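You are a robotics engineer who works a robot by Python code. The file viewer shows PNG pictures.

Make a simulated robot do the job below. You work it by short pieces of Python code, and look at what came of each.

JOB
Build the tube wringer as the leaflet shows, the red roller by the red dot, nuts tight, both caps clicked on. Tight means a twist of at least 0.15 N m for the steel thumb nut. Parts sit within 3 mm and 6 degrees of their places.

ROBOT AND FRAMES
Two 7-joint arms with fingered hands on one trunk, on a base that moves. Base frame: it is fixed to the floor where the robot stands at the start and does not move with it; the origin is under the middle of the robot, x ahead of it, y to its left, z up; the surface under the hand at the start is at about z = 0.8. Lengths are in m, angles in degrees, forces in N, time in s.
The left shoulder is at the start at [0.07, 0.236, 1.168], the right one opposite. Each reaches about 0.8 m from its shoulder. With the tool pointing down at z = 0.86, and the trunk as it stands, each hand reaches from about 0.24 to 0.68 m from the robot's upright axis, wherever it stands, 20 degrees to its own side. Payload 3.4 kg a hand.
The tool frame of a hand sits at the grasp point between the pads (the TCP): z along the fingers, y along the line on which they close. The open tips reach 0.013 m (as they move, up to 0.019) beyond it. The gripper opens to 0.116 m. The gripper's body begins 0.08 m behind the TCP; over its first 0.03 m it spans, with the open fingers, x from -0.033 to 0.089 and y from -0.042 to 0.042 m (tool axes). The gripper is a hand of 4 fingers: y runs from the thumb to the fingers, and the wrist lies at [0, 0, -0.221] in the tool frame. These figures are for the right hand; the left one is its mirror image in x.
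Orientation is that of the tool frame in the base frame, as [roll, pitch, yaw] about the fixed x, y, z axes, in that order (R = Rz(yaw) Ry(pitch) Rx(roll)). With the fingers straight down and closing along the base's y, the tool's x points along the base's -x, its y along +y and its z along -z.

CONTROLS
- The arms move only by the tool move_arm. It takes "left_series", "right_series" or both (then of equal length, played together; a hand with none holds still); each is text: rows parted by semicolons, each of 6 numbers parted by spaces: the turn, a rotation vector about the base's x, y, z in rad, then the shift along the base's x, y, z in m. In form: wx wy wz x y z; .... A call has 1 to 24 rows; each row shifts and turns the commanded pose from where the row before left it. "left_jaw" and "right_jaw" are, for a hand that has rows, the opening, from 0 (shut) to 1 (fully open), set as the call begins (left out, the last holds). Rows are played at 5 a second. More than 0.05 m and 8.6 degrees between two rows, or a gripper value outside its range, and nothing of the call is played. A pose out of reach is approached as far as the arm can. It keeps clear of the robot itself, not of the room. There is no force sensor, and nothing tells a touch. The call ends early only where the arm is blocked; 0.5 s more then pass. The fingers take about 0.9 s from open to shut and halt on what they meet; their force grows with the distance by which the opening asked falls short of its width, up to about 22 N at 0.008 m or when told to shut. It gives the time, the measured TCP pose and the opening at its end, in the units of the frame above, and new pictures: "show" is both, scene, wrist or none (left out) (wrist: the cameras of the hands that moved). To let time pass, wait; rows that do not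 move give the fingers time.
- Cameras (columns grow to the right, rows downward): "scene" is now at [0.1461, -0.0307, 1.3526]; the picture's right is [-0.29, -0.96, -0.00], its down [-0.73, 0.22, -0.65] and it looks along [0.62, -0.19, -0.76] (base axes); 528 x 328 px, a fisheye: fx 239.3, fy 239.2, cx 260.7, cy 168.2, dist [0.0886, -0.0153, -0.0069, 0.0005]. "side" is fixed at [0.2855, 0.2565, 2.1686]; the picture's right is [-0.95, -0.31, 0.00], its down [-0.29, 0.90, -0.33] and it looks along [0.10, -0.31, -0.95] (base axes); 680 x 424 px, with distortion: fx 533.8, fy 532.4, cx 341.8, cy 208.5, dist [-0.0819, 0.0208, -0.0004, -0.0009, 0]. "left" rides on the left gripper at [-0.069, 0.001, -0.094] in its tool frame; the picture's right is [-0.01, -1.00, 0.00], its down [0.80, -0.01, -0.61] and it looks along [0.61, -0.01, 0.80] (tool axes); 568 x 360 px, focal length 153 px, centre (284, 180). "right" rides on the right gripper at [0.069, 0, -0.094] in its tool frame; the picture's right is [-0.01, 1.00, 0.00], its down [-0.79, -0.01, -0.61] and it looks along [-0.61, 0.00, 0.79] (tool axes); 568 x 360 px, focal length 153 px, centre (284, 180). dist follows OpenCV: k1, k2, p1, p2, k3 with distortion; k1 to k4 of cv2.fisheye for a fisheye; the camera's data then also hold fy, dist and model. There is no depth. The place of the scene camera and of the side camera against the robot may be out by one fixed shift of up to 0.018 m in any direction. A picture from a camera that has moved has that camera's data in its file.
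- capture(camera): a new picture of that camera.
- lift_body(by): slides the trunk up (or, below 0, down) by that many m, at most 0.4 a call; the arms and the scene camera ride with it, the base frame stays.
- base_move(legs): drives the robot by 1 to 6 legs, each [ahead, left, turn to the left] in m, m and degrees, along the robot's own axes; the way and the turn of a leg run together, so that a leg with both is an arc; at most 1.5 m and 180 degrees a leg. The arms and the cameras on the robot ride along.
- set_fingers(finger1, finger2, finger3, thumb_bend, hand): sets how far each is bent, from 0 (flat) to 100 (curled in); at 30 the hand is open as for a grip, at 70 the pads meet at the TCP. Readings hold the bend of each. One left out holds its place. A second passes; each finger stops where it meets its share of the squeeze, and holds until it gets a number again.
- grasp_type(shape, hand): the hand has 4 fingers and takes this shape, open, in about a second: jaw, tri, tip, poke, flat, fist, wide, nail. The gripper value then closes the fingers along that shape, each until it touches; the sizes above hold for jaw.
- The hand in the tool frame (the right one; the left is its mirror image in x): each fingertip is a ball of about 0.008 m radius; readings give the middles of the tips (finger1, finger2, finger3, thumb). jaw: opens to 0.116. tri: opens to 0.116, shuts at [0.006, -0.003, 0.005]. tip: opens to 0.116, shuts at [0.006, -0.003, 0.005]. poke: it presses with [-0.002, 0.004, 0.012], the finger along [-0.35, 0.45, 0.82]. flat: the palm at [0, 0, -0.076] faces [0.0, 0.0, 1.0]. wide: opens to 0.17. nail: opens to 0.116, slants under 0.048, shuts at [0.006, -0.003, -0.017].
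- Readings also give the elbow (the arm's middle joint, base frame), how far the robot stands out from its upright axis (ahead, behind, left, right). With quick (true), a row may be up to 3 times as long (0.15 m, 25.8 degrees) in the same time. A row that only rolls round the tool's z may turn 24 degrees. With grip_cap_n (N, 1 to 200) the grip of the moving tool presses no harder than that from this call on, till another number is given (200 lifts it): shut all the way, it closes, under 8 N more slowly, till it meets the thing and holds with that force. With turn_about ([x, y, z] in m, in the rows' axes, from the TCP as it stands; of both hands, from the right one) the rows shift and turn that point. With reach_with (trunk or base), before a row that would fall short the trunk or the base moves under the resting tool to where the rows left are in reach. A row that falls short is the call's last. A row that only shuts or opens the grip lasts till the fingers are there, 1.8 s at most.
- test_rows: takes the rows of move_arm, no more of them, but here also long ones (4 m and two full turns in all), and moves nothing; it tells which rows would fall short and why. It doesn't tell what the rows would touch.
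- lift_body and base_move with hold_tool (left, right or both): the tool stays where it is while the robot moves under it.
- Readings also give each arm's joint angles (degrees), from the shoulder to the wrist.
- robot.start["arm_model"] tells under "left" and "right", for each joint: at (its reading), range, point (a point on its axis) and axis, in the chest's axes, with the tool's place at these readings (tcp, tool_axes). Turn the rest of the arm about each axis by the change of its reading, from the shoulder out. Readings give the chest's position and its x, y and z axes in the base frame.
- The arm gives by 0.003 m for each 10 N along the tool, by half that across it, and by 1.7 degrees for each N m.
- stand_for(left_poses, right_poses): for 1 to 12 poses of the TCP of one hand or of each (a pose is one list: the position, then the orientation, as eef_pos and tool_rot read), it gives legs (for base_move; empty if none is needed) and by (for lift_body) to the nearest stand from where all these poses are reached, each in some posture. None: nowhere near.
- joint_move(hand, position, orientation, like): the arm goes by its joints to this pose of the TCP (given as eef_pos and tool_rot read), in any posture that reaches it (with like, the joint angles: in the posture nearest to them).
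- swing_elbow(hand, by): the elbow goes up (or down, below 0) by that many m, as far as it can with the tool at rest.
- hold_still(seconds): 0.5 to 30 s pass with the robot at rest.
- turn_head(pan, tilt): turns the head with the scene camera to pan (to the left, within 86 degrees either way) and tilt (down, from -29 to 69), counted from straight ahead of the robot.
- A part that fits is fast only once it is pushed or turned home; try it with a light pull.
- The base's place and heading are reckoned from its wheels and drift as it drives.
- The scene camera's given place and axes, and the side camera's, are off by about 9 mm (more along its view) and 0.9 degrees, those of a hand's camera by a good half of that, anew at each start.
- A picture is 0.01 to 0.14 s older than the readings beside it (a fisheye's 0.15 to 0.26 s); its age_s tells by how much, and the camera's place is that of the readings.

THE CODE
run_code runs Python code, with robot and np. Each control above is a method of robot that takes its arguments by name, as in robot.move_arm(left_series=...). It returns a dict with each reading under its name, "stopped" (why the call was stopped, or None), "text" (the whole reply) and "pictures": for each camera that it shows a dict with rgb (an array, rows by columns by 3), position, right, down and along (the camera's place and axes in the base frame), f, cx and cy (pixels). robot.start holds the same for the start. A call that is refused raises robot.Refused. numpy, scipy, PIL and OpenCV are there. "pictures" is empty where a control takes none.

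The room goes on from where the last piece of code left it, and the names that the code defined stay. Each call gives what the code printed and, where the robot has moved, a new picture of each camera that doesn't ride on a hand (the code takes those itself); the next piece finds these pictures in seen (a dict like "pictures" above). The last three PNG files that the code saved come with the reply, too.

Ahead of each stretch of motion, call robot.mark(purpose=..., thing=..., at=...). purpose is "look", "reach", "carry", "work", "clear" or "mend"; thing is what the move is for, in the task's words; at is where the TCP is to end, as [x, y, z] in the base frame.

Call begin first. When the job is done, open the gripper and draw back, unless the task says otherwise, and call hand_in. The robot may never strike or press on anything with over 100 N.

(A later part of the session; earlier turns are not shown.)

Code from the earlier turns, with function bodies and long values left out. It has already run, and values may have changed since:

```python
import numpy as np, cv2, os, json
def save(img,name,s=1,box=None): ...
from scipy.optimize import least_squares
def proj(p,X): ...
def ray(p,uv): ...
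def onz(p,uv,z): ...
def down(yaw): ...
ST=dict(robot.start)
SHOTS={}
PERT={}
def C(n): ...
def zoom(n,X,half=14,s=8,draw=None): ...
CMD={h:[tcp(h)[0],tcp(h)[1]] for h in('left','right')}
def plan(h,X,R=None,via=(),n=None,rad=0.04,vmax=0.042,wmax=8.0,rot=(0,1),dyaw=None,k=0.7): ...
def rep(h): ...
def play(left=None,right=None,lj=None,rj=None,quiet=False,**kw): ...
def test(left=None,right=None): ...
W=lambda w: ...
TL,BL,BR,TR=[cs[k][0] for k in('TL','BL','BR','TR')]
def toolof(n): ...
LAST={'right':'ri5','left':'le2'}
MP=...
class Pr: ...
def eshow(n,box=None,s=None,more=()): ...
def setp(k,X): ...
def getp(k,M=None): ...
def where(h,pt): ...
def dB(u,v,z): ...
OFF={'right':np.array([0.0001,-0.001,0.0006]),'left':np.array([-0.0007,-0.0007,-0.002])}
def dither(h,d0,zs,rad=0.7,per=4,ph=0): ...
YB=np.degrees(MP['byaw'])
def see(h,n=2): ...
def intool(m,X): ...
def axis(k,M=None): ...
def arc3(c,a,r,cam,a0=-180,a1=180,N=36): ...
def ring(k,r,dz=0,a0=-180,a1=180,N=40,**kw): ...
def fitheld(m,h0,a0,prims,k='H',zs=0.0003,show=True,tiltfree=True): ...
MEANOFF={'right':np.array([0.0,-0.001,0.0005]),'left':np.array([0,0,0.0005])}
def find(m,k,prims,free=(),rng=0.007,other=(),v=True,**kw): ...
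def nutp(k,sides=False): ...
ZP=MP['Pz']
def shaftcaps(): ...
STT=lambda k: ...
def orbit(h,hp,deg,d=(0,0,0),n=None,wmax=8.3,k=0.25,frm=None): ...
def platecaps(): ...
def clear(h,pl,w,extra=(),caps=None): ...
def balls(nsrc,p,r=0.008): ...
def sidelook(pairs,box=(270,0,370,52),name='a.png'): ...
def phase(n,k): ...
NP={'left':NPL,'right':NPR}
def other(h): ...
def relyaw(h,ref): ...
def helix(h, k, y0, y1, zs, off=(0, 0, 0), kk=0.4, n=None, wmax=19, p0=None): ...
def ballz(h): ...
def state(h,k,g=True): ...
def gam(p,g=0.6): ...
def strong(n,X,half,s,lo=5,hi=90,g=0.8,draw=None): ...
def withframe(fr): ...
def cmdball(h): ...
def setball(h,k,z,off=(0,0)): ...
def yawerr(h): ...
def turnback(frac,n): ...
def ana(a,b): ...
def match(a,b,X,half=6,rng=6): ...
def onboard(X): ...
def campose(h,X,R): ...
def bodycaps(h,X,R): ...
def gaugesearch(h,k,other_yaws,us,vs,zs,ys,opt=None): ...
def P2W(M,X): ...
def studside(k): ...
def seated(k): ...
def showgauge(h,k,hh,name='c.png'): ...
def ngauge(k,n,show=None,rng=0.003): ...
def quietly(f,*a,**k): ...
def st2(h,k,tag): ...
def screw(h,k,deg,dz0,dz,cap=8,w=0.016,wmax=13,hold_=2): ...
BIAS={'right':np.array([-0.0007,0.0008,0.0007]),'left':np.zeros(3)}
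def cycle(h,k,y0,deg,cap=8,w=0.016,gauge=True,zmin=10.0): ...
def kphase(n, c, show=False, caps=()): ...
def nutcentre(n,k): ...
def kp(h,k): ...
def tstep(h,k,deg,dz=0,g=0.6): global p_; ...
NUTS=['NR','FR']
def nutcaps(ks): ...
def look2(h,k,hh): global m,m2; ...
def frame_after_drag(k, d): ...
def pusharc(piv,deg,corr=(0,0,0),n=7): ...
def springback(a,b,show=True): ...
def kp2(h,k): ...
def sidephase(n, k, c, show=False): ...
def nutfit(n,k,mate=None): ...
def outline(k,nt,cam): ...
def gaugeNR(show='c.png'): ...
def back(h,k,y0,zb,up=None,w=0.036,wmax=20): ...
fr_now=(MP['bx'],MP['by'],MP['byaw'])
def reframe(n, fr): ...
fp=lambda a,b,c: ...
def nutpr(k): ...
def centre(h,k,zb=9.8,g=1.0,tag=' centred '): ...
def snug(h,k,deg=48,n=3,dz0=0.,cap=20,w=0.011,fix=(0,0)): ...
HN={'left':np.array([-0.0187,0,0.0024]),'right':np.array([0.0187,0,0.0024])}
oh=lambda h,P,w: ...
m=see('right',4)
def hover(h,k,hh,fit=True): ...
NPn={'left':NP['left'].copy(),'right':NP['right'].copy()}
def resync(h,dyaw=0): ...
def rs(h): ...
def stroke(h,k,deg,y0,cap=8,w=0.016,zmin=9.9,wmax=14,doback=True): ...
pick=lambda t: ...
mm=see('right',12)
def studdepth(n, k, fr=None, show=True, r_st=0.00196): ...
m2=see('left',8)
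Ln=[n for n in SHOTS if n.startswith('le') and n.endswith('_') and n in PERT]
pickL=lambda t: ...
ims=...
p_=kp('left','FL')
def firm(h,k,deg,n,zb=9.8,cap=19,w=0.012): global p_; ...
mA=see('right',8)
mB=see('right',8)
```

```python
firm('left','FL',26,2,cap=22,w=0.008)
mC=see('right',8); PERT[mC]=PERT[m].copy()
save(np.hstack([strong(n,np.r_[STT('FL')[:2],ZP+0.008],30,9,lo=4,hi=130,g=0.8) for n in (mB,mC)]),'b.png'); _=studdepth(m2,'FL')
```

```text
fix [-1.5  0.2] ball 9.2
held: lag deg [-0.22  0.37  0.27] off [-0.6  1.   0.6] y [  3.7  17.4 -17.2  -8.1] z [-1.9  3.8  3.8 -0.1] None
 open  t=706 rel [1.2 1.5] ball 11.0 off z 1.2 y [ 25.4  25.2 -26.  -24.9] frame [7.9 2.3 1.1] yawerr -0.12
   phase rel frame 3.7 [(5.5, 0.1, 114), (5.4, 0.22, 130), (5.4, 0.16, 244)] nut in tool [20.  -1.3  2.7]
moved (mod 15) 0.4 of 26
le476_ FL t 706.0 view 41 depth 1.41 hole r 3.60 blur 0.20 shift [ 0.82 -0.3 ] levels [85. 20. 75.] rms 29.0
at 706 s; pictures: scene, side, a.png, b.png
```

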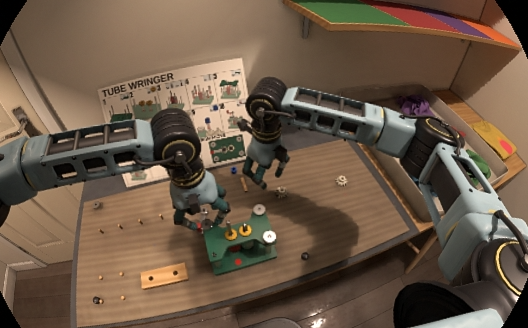

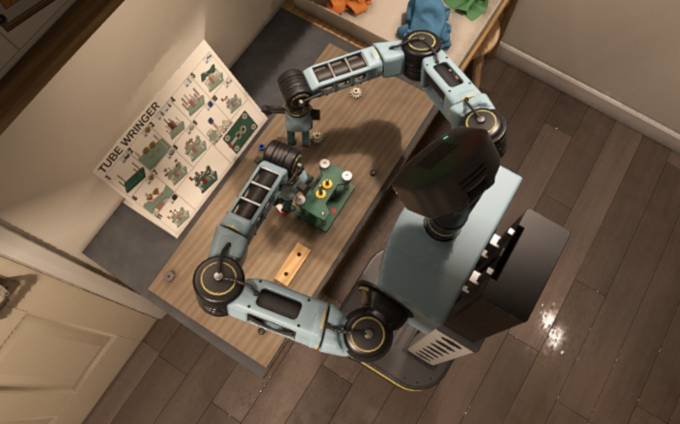

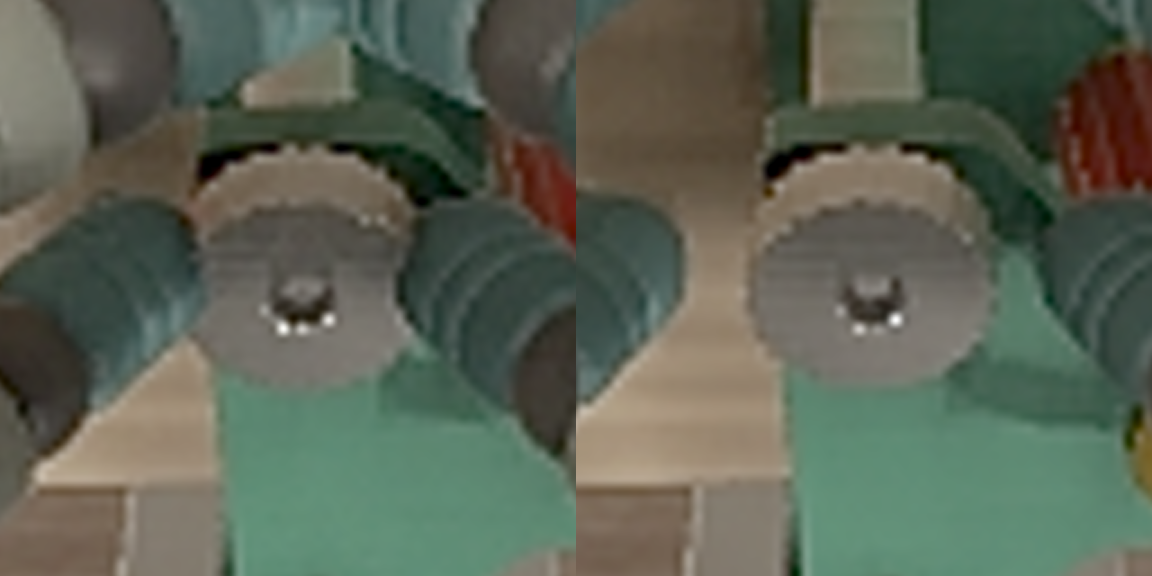

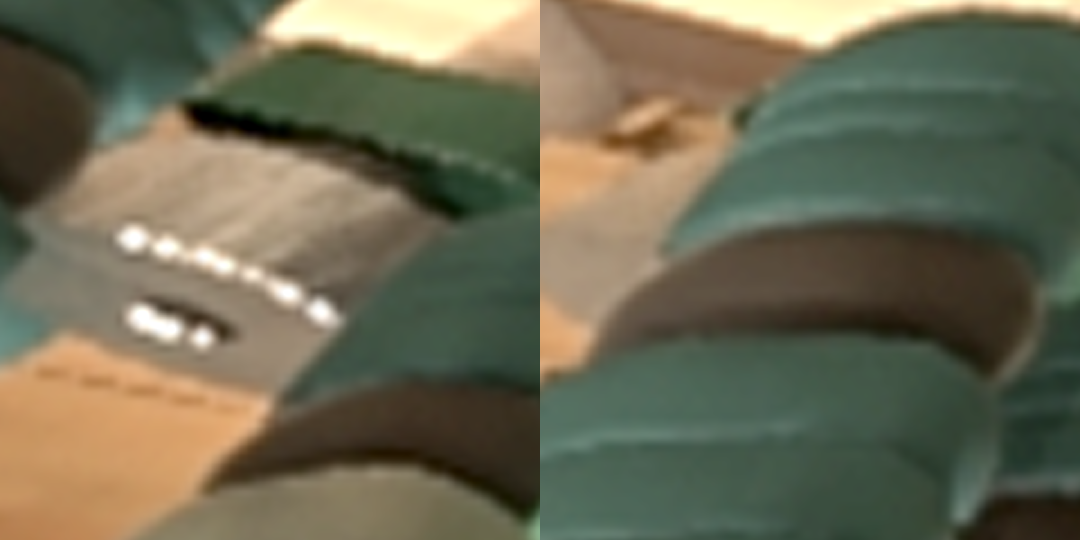

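```python
print(TL,TR,BL,BR)
a_,b_=np.meshgrid(np.linspace(0,1,43),np.linspace(0,1,30)); LEAF=((1-b_)[...,None]*((1-a_)[...,None]*TL+a_[...,None]*TR)+b_[...,None]*((1-a_)[...,None]*BL+a_[...,None]*BR)).reshape(-1,3)
def leafdist(caps):
    best=9
    for a0,a1,r0,r1 in caps:
        s=np.linspace(0,1,7)[:,None]; P=np.array(a0)*(1-s)+np.array(a1)*s; best=min(best,(np.linalg.norm(P[:,None]-LEAF[None],axis=2).min(1)-(r0*(1-s[:,0])+r1*s[:,0])).min())
    return round(best*1000)
n='le394_'; save(zoom(gam(C(n)),[0.798,0.133,0.8211],30,8,draw=[(np.array([[0.798,0.133,0.8211]]),(255,0,0))]),'a.png')
NB=onz(C(n),np.array([[23.5,190.5]]),0.8213); print(NB)
for y in(-15,0,20,45):
    R=down(y); X=np.array([0.80,0.135,0.8213])-R@HN['left']; print(y,leafdist(oh('left',(X,R),0.035)))
save(robot.capture(camera='side')['pictures']['side']['rgb'],'b.png',3,box=(80,120,330,380))
```

```text
[ 0.9672 -0.0071  1.0593] [ 0.8682 -0.4117  1.0605] [0.825  0.0316 0.7992] [ 0.7254 -0.3763  0.7979]
[0.7971 0.1309 0.8213]
-15 78
0 71
20 67
45 59
at 706 s; pictures: a.png, b.png
```

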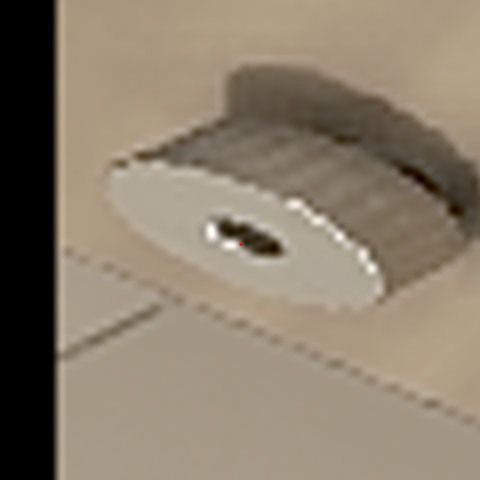

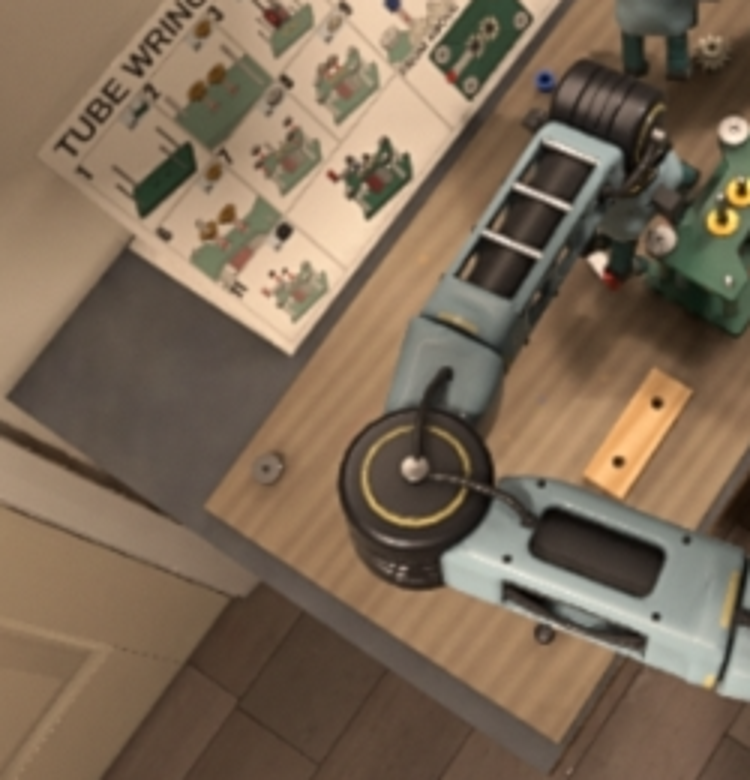

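```python
NP['left']=NPn['left'].copy(); rs('left'); c,R=CMD['left']
Rl=down(YB+12); Xl=NB-Rl@HN['left']+[0,0,0.018]-np.r_[MEANOFF['left'][:2],0]
pl=plan('left',Xl,Rl,via=[c+[0,0,0.034],c+[0.03,0.03,0.036],Xl+[-0.03,-0.03,0.05]],n=15,rad=0.03,rot=(0.15,0.9))
print(clear('left',pl,0.035),[leafdist(oh('left',P_,0.035)) for P_ in pl],np.round([np.linalg.norm(a[0]-b[0])*1000 for a,b in zip(pl[:-1],pl[1:])])); test(left=pl)
robot.mark(purpose='reach',thing='fourth thumb nut',at=(Xl-[0,0,0.018]).tolist())
play(left=pl,lj=W(0.035),grip_cap_n=7)
m2=see('left',4); setp('NB',NB); MP.update(NBtx=0,NBty=0); x=find(m2,'NB',nutp('NB'),rng=0.007); print(getp('NB'),(toolof(m2)[0]-CMD['left'][0])*1000)
save(C(m2)['rgb'],'a.png',2); save(eshow(m2),'b.png')
```

```text
[9, 21, 24, 33, 53, 82, 112, 142, 174, 206, 236, 260, 277, 288, 296] [231, 238, 230, 217, 202, 186, 169, 151, 134, 118, 103, 91, 84, 80, 77] [18. 24. 29. 33. 35. 37. 37. 37. 35. 33. 29. 24. 19. 12.]
every row is in reach
left fingertips at the last pose, as now bent (base frame): [[0.799, 0.156, 0.837], [0.761, 0.156, 0.837], [0.76, 0.106, 0.837], [0.798, 0.106, 0.838]]
["left joints allow a turn about the tool's z of: [110.0, -230.0]"]
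left t=710.2 [0.7787 0.1307 0.844 ] yaw -1.3 err mm [-0.9 -1.   2.3] deg [-0.3  0.3 -0. ] w 0.035 q [88, 46, -106, 68, -85, 73, -56] chest z 1.1683
NBx=798.89(0.10) NBy=131.91(0.09)
le479_  NB_onr:35/0.18 NB_onb:14/0.53
NB coarse [2.  0.8] in tool [-19.91   1.44  21.15]
[0.7989 0.1319 0.8213] [-0.5361 -0.6383  0.8735]
at 710 s; pictures: scene, side, a.png, b.png
```

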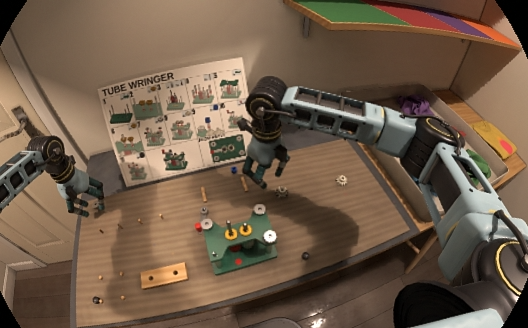

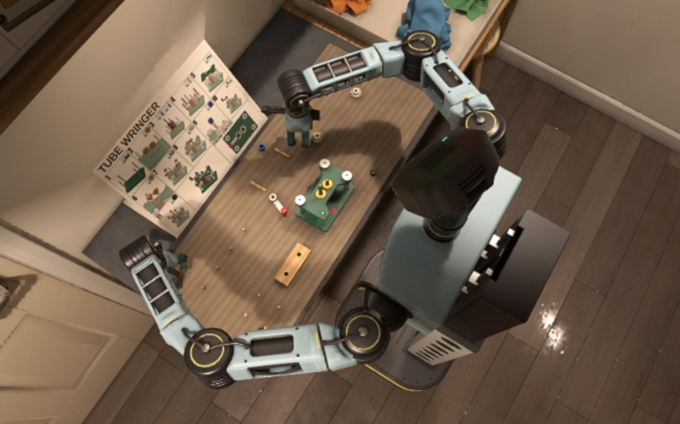

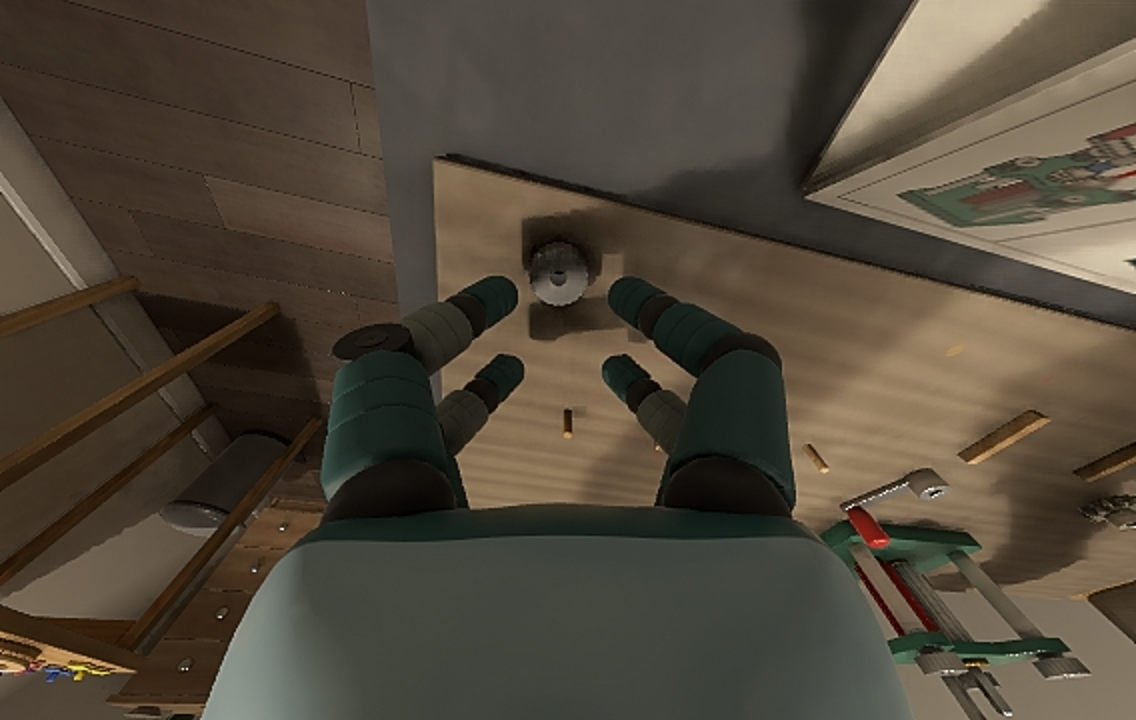

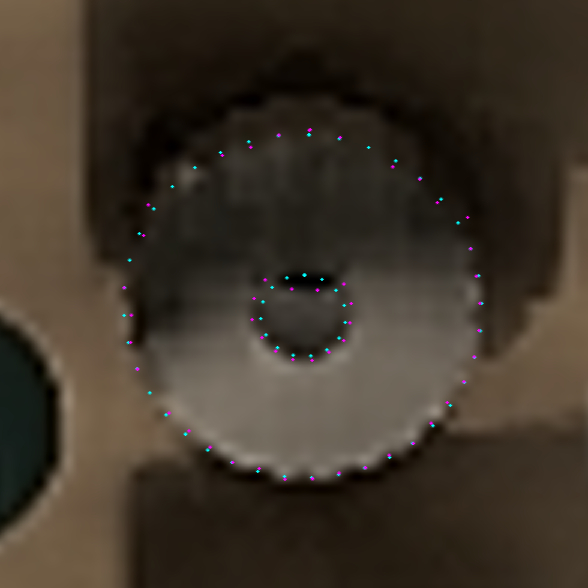

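```python
c,R=CMD['left']; X=c+R@(x-HN['left']); 
play(left=plan('left',X,via=[np.r_[X[:2],c[2]-0.008]],n=4,k=0.6,rad=0.005),quiet=True)
m2=see('left',4); x=find(m2,'NB',nutp('NB'),rng=0.004); print(getp('NB'),(toolof(m2)[0]-CMD['left'][0])*1000,toolof(m2)[0]); rep('left')
z0=MP['NBz']; find(m2,'NB',nutp('NB'),free=['NBz'],rng=0.002); MP['NBz']=z0
save(zoom(gam(C(m2)),getp('NB'),60,8),'a.png')
```

```text
["left joints allow a turn about the tool's z of: [110.0, -230.0]"]
NBx=797.81(0.07) NBy=132.31(0.08)
le480_  NB_onr:38/0.17 NB_onb:15/0.38
NB coarse [-1.   0.2] in tool [-16.17   0.22   2.04]
[0.7978 0.1323 0.8213] [ 0.794  -0.645   0.5027] [0.7816 0.1325 0.8235]
left t=711.6 [0.7814 0.1325 0.824 ] yaw -1.3 err mm [ 0.5 -0.6  1. ] deg [-0.3  0.4 -0. ] w 0.035 q [85, 44, -106, 65, -84, 71, -58] chest z 1.1683
NBx=797.42(0.24) NBy=132.34(0.08) NBz=820.51(0.47)
le480_  NB_onr:39/0.15 NB_onb:15/0.39
NB coarse [-0.2 -0.2] in tool [-15.79   0.24   2.84]
at 712 s; pictures: scene, side, a.png
```

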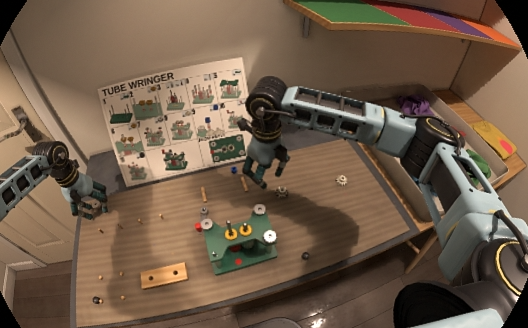

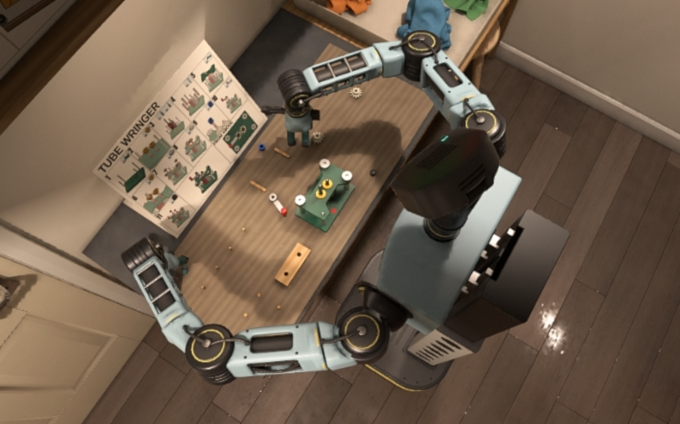

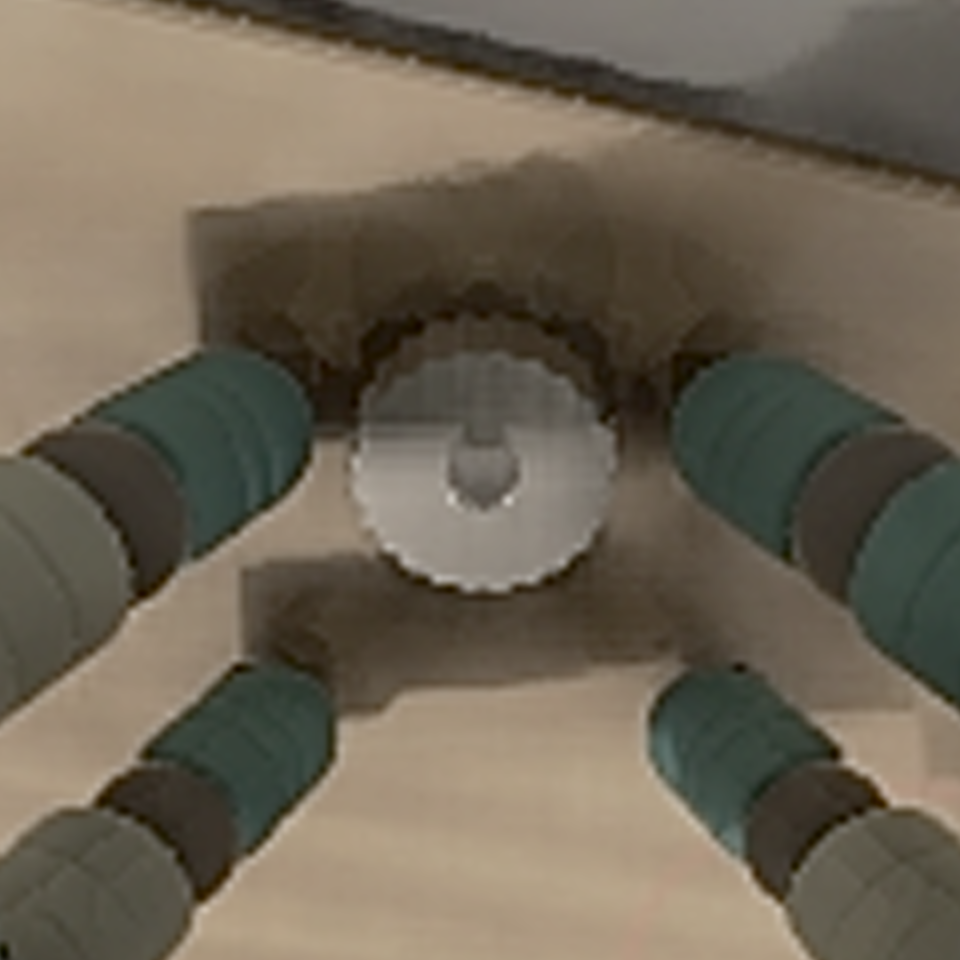

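```python
c,R=CMD['left']; X=c+R@np.array([0.0027,0.0002,0.0002])
play(left=[(X,R)],quiet=True)
m2=see('left',4); x=find(m2,'NB',nutp('NB'),rng=0.004); find(m2,'NB',nutp('NB'),free=['NBz'],rng=0.002); MP['NBz']=z0; print(toolof(m2)[0])
```

```text
["left joints allow a turn about the tool's z of: [110.0, -230.0]"]
NBx=798.30(0.10) NBy=133.06(0.09)
le481_  NB_onr:36/0.30 NB_onb:14/0.35
NB coarse [0.8 0.8] in tool [-19.21   1.18   1.45]
NBx=797.81(0.37) NBy=133.08(0.09) NBz=820.49(0.64)
le481_  NB_onr:35/0.27 NB_onb:14/0.38
NB coarse [-0.2 -0.2] in tool [-18.73   1.19   2.27]
[0.7791 0.1323 0.8228]
at 712 s; pictures: scene, side
```

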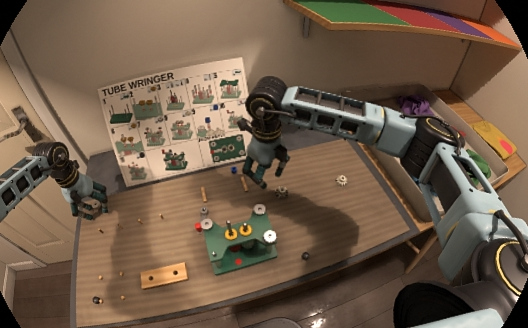

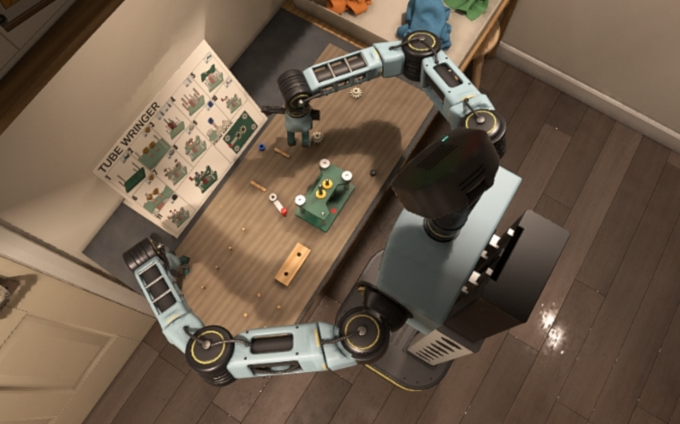

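```python
c,R=CMD['left']
quietly(play,left=[(c+[0,0.0003,0.0003],R)]*2,lj=W(0.018),grip_cap_n=7,quiet=True)
print(np.round(np.array(ST['left_fingertips'])*1000,1).tolist(),ST['time'])
robot.mark(purpose='carry',thing='fourth thumb nut to the near left stud',at=(STT('NL')+[0,0,0.008]).tolist())
quietly(play,left=plan('left',c+[0,0,0.03],n=4,k=0.8),quiet=True)
m2=see('left',2); print(np.round(np.array(ST['left_fingertips'])*1000,1).tolist(),ST['time'])
hL,aL=fitheld(m2,np.array([-0.0187,0,0.002]),np.array([0,0,-1.]),nutp('H')+[Pr('nbot',lambda M,c:arc3(getp('H',M)-axis('H',M)*0.009,axis('H',M),0.0127,c,125,235,20),own=True)],zs=0.0008)
save(eshow(m2),'a.png')
k='NL'; Rl=down(YB+12); T=np.r_[STT(k)[:2],ZP+0.0265]; Xl=T-Rl@hL-np.array([-0.0008,-0.0012,0.001]); c,R=CMD['left']
pl=plan('left',Xl,Rl,via=[np.r_[c[:2]+0.15*(Xl-c)[:2],0.915],Xl+dB(10,40,16),Xl+[0,0,0.010]],n=18,rad=0.04,rot=(0.1,0.9))
print(clear('left',pl,0.02),np.round([np.linalg.norm(a[0]-b[0])*1000 for a,b in zip(pl[:-1],pl[1:])])); test(left=pl)
```

```text
[[-19.3, 18.0, 4.0], [19.1, 9.4, 0.7], [19.6, -9.0, 1.5], [-19.0, -17.3, 3.9]] 713.8
[[-19.1, 17.5, 4.2], [19.1, 13.1, 2.4], [19.1, -13.1, 3.0], [-19.0, -17.3, 3.9]] 715.2
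Hx=797.67(0.23) Hy=132.09(0.12) Hz=850.73(0.52) Htx=-0.77(0.74) Hty=-0.05(1.30)
le482_  H_onr:27/0.21 H_onb:16/0.35 nbot:19/0.27
in tool [-18.38  -0.29   2.21] tilt uv [-0.7 -0.2]
[292, 281, 268, 252, 230, 204, 175, 147, 120, 97, 78, 64, 48, 31, 25, 15, 13, 9] [16. 20. 24. 27. 30. 32. 33. 34. 34. 33. 32. 30. 27. 24. 20. 16.  9.]
every row is in reach
left fingertips at the last pose, as now bent (base frame): [[0.468, -0.106, 0.921], [0.429, -0.11, 0.923], [0.429, -0.136, 0.923], [0.467, -0.142, 0.922]]
at 715 s; pictures: scene, side, a.png
```

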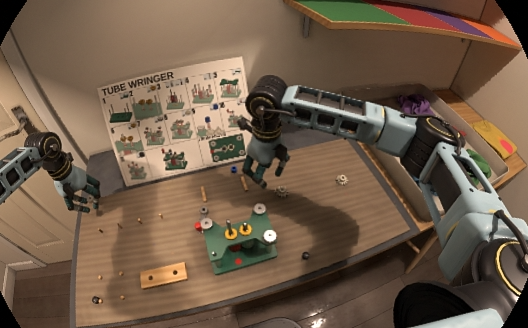

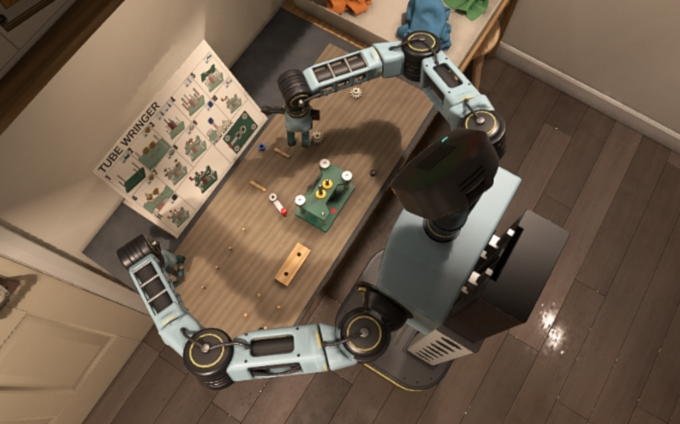

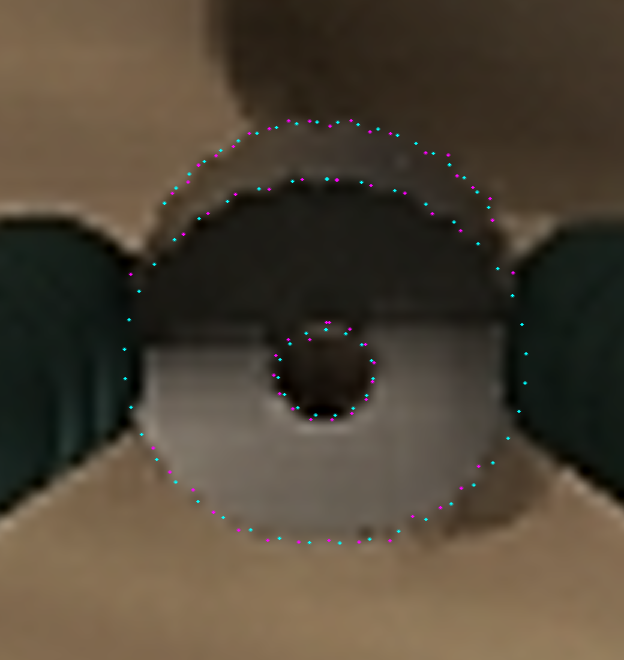

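```python
r=quietly(play,left=pl,quiet=True); print(r['stopped'])
hL,e,top=hover('left',k,hL)
```

```text
None
in tool [-18.9   -0.16   2.4 ] tilt uv [ 2.2 -0.3]
t=720.4 nut rel stud [3.55 1.72] top 27.6 off [ 2.6 -1.2  2.4] y [ 19.   16.1 -16.  -18.2] frame 1.0
at 720 s; pictures: scene, side, a.png
```

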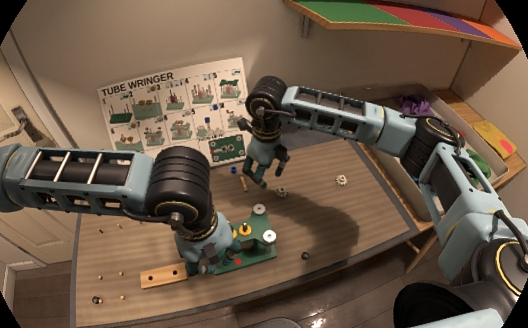

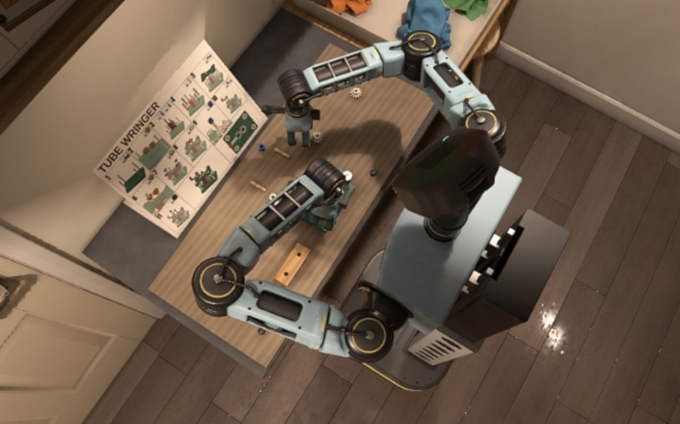

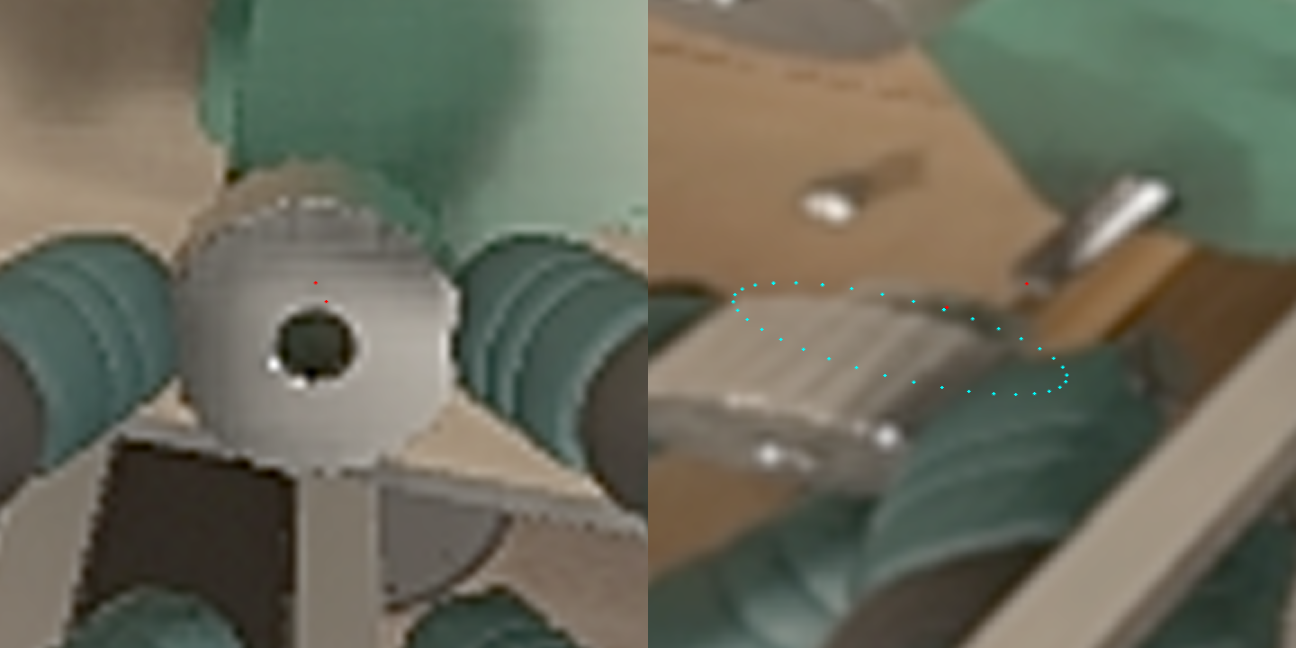

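```python
c,R=CMD['left']
quietly(play,left=plan('left',c+dB(-e[0]-0.3,-e[1]-0.1,-2.0),n=2,k=0.3),quiet=True)
hL,e,top=hover('left',k,hL)
```

```text
in tool [-18.78   0.03   2.53] tilt uv [ 1.4 -0.7]
t=721.2 nut rel stud [-1.07 -0.24] top 24.4 off [ 1.5 -1.5  1.4] y [ 19.   14.4 -14.4 -18.2] frame 1.1
at 721 s; pictures: scene, side, a.png
```

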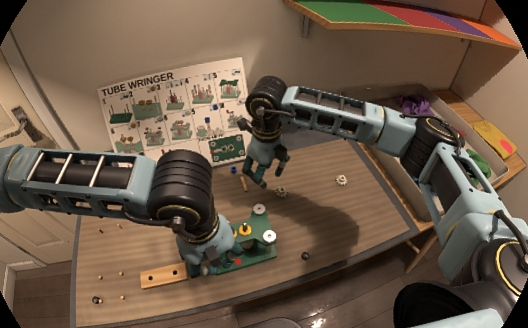

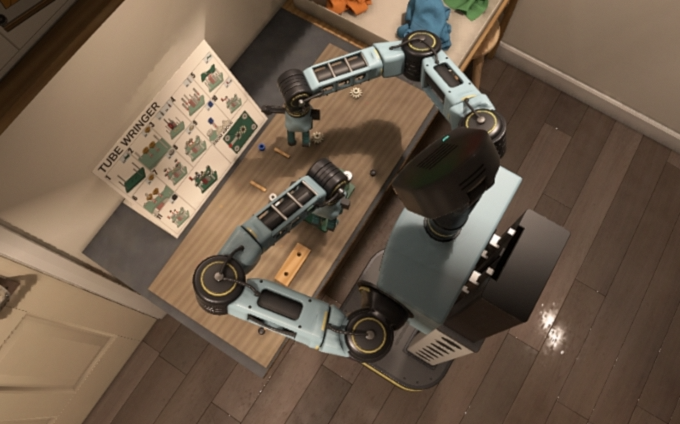

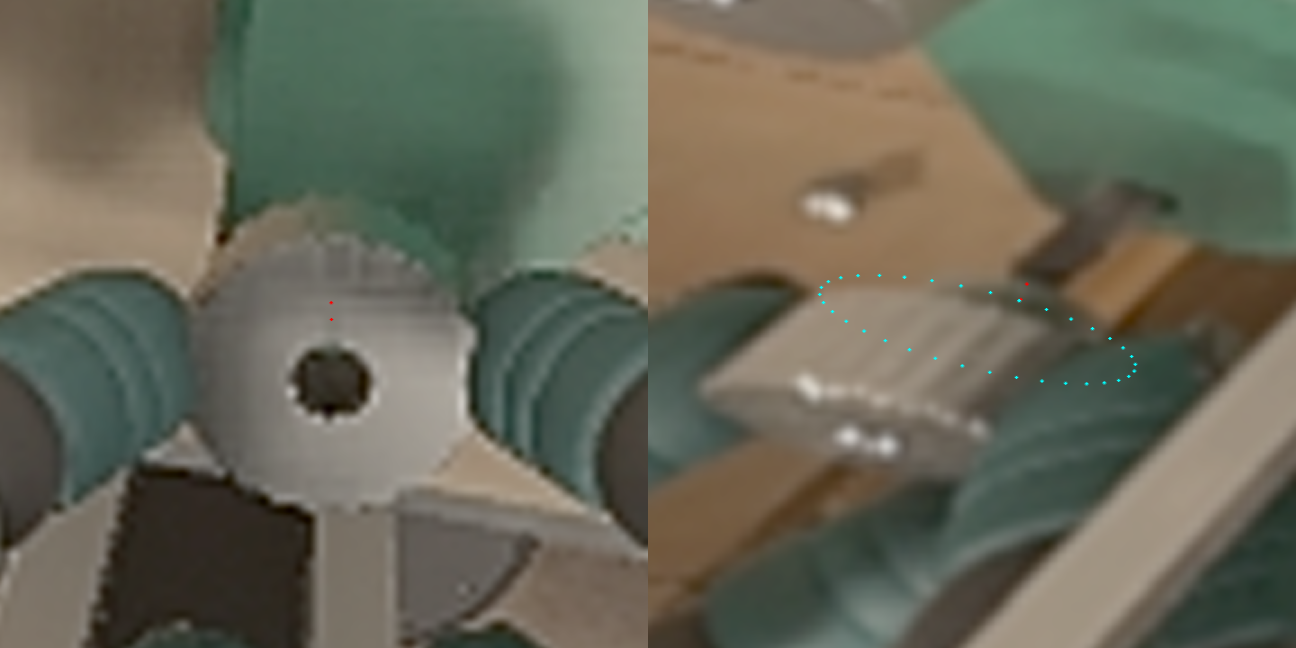

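```python
d0=(0.35,0.1)
quietly(play,left=dither('left',d0,[-1.8,-3.2,-4.4,-5.4,-6.1,-6.4],rad=0.6),quiet=True)
hL2,e,top=hover('left',k,hL)
```

```text
in tool [-19.95  -0.43   2.66] tilt uv [-3.7 -1.4]
t=723.0 nut rel stud [-0.09 -0.24] top 18.1 off [ 0.9 -0.9  1.6] y [ 18.1  14.2 -14.4 -18.2] frame 1.0
at 723 s; pictures: scene, side, a.png
```

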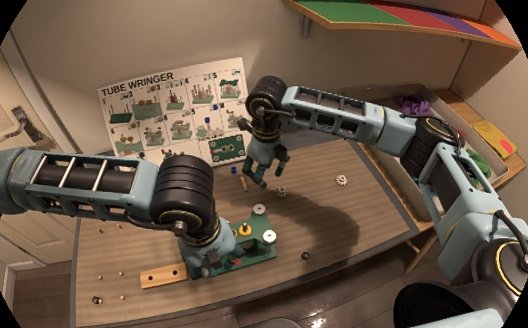

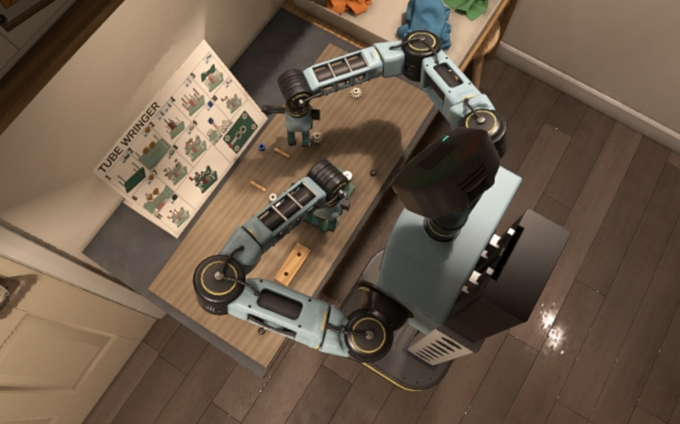

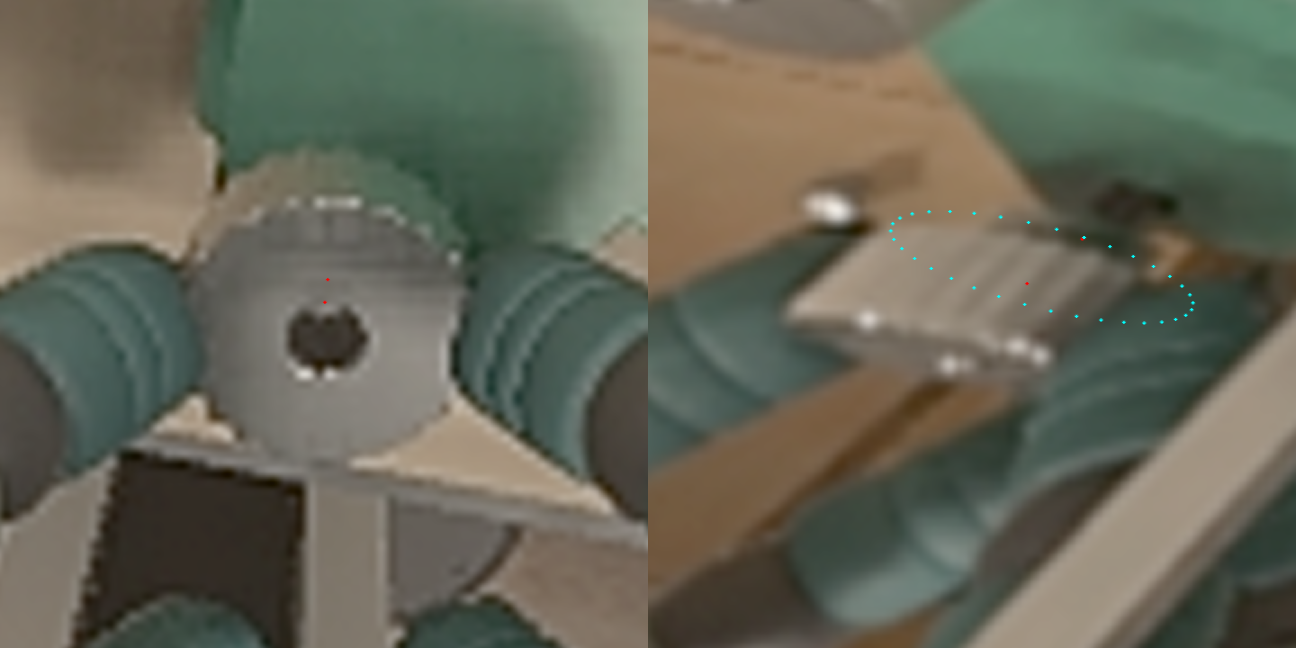

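```python
robot.mark(purpose='work',thing='near left thumb nut: screw it down',at=CMD['left'][0].tolist())
hp=np.array([-0.0193,-0.0003,0.002]); c,R=CMD['left']; c1=c+dB(0.6,0.2,-1.2)
pl=[(c+dB(0.6,0.2,-0.3),R),(c1,R)]+orbit('left',hp,-126,(0,0,-2.0),frm=(c1,R)); print(clear('left',pl,0.02,caps=shaftcaps()))
r=quietly(play,left=pl,quiet=True); print(r['stopped']); rep('left')
hL2,e,top=hover('left',k,hL2)
MP['nt']=top/1000+0.001; ngauge(k,m,'c.png',rng=0.003)
```

```text
[8, 8, 12, 16, 20, 25, 30, 35, 39, 42, 45, 43, 40, 36, 31, 26, 21, 17, 12, 8]
None
left t=727.7 [ 0.4762 -0.1096  0.9158] yaw -127.1 err mm [ 0.1 -0.3  2.1] deg [0.3 0.5 0.2] w 0.0181 q [98, 25, -103, 122, -88, 78, -107] chest z 1.1673
in tool [-19.27  -0.47   2.63] tilt uv [-0.7 -1.2]
t=727.7 nut rel stud [-0.    0.33] top 15.8 off [0.4 0.3 2.3] y [ 18.1  15.2 -14.8 -17. ] frame 1.0
GAUGE top 17.27 [6, 9]
at 728 s; pictures: scene, side, a.png, c.png
```

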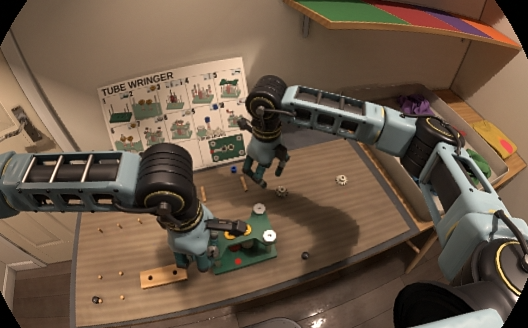

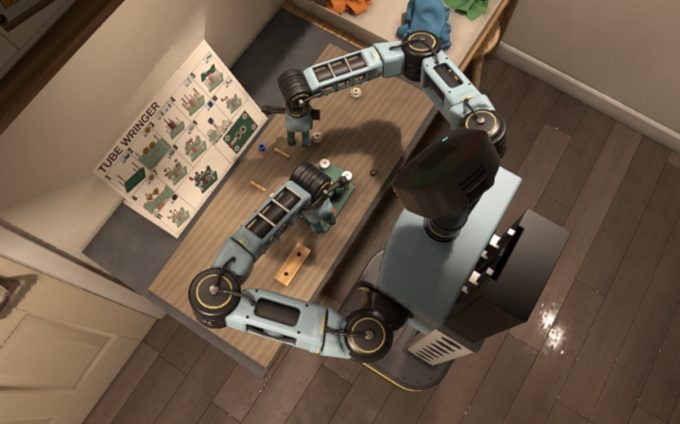

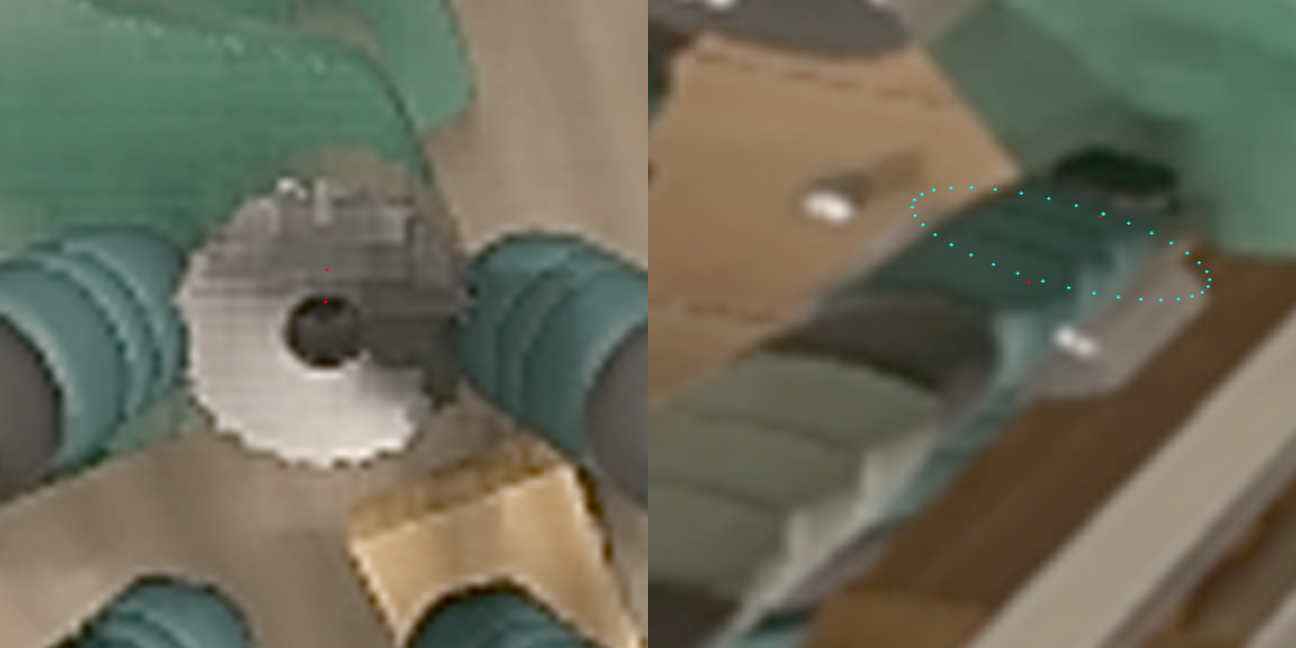

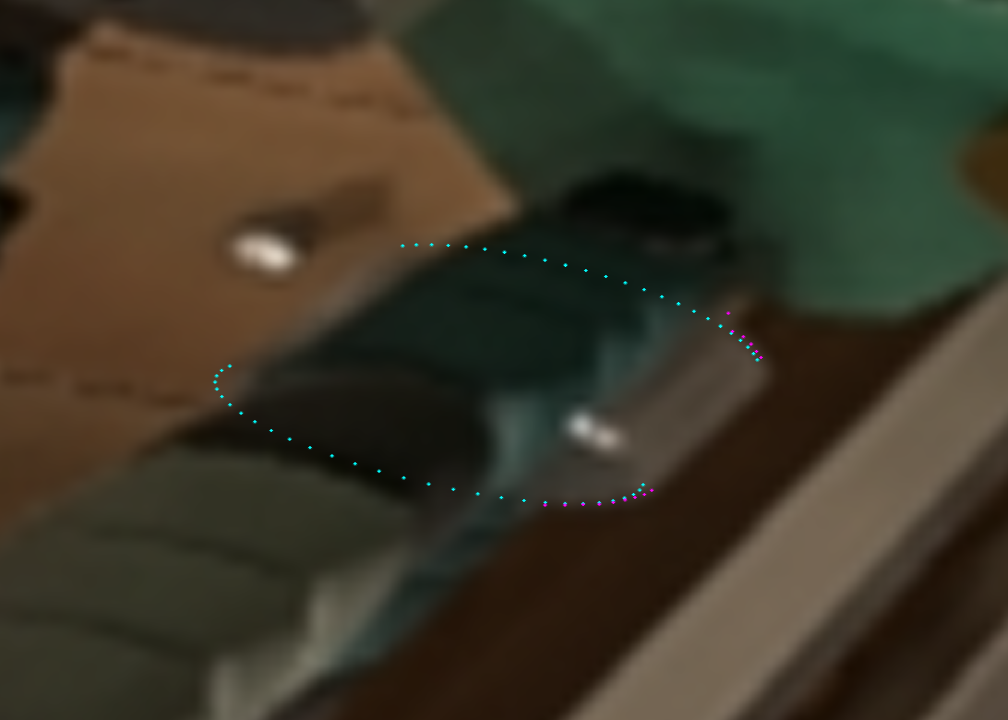

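```python
NUTS.append('NL') if 'NL' not in NUTS else None
MP['nt']=0.0168; BIAS['left']=np.array([0.0004,-0.0006,0.0006]); rs('left')
back('left','NL',12,11.8-0.6,up=14,w=0.034,wmax=21)
e,b,fr,_=st2('left','NL',' open '); ngauge('NL',m,'c.png',rng=0.0015); print(OFF['left']*1000)
if np.abs(e[:2]).max()<4:
    for i in range(2):
        ok=stroke('left','NL',127,12)
        if not ok: break
save(zoom(gam(C(m2)),STT('NL'),60,8),'a.png')
```

```text
open  t=730 rel [-1.9 -0.8] ball 12.2 off z 0.6 y [ 25.3  24.9 -25.1 -25.3] frame [8.1 2.4 1.1] yawerr 0.03
GAUGE top 17.00 [24, 25]
[-0.1219 -1.29    0.6359]
   resync [-0.1 -0.9  0.4]
 shut  t=733 rel [1.  1.5] ball 14.2 off z 1.6 y [ 18.7   7.2  -7.8 -18.1] frame [6.8 1.8 0.8] yawerr -0.33
 open  t=736 rel [-0.7  0.7] ball 14.9 off z 2.2 y [ 24.8  24.9 -25.4 -25.1] frame [8.  1.9 1.1] yawerr 0.17
GAUGE top 16.66 [22, 23]
   advance 0.34 off [0.8 0.2 2.2]
 shut  t=739 rel [1.3 0.3] ball 13.2 off z 2.0 y [ 17.6   6.6  -7.2 -17.6] frame [7.1 1.9 1. ] yawerr -0.12
   resync [0.2 0.2 0.9]
 open  t=742 rel [-0.5  0.2] ball 10.7 off z -0.3 y [ 25.2  25.  -24.8 -26.4] frame [7.5 2.2 1.2] yawerr 0.08
GAUGE top 16.41 [24, 25]
   advance 0.25 off [ 0.4  0.2 -0.3]
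at 742 s; pictures: scene, side, c.png, a.png
```

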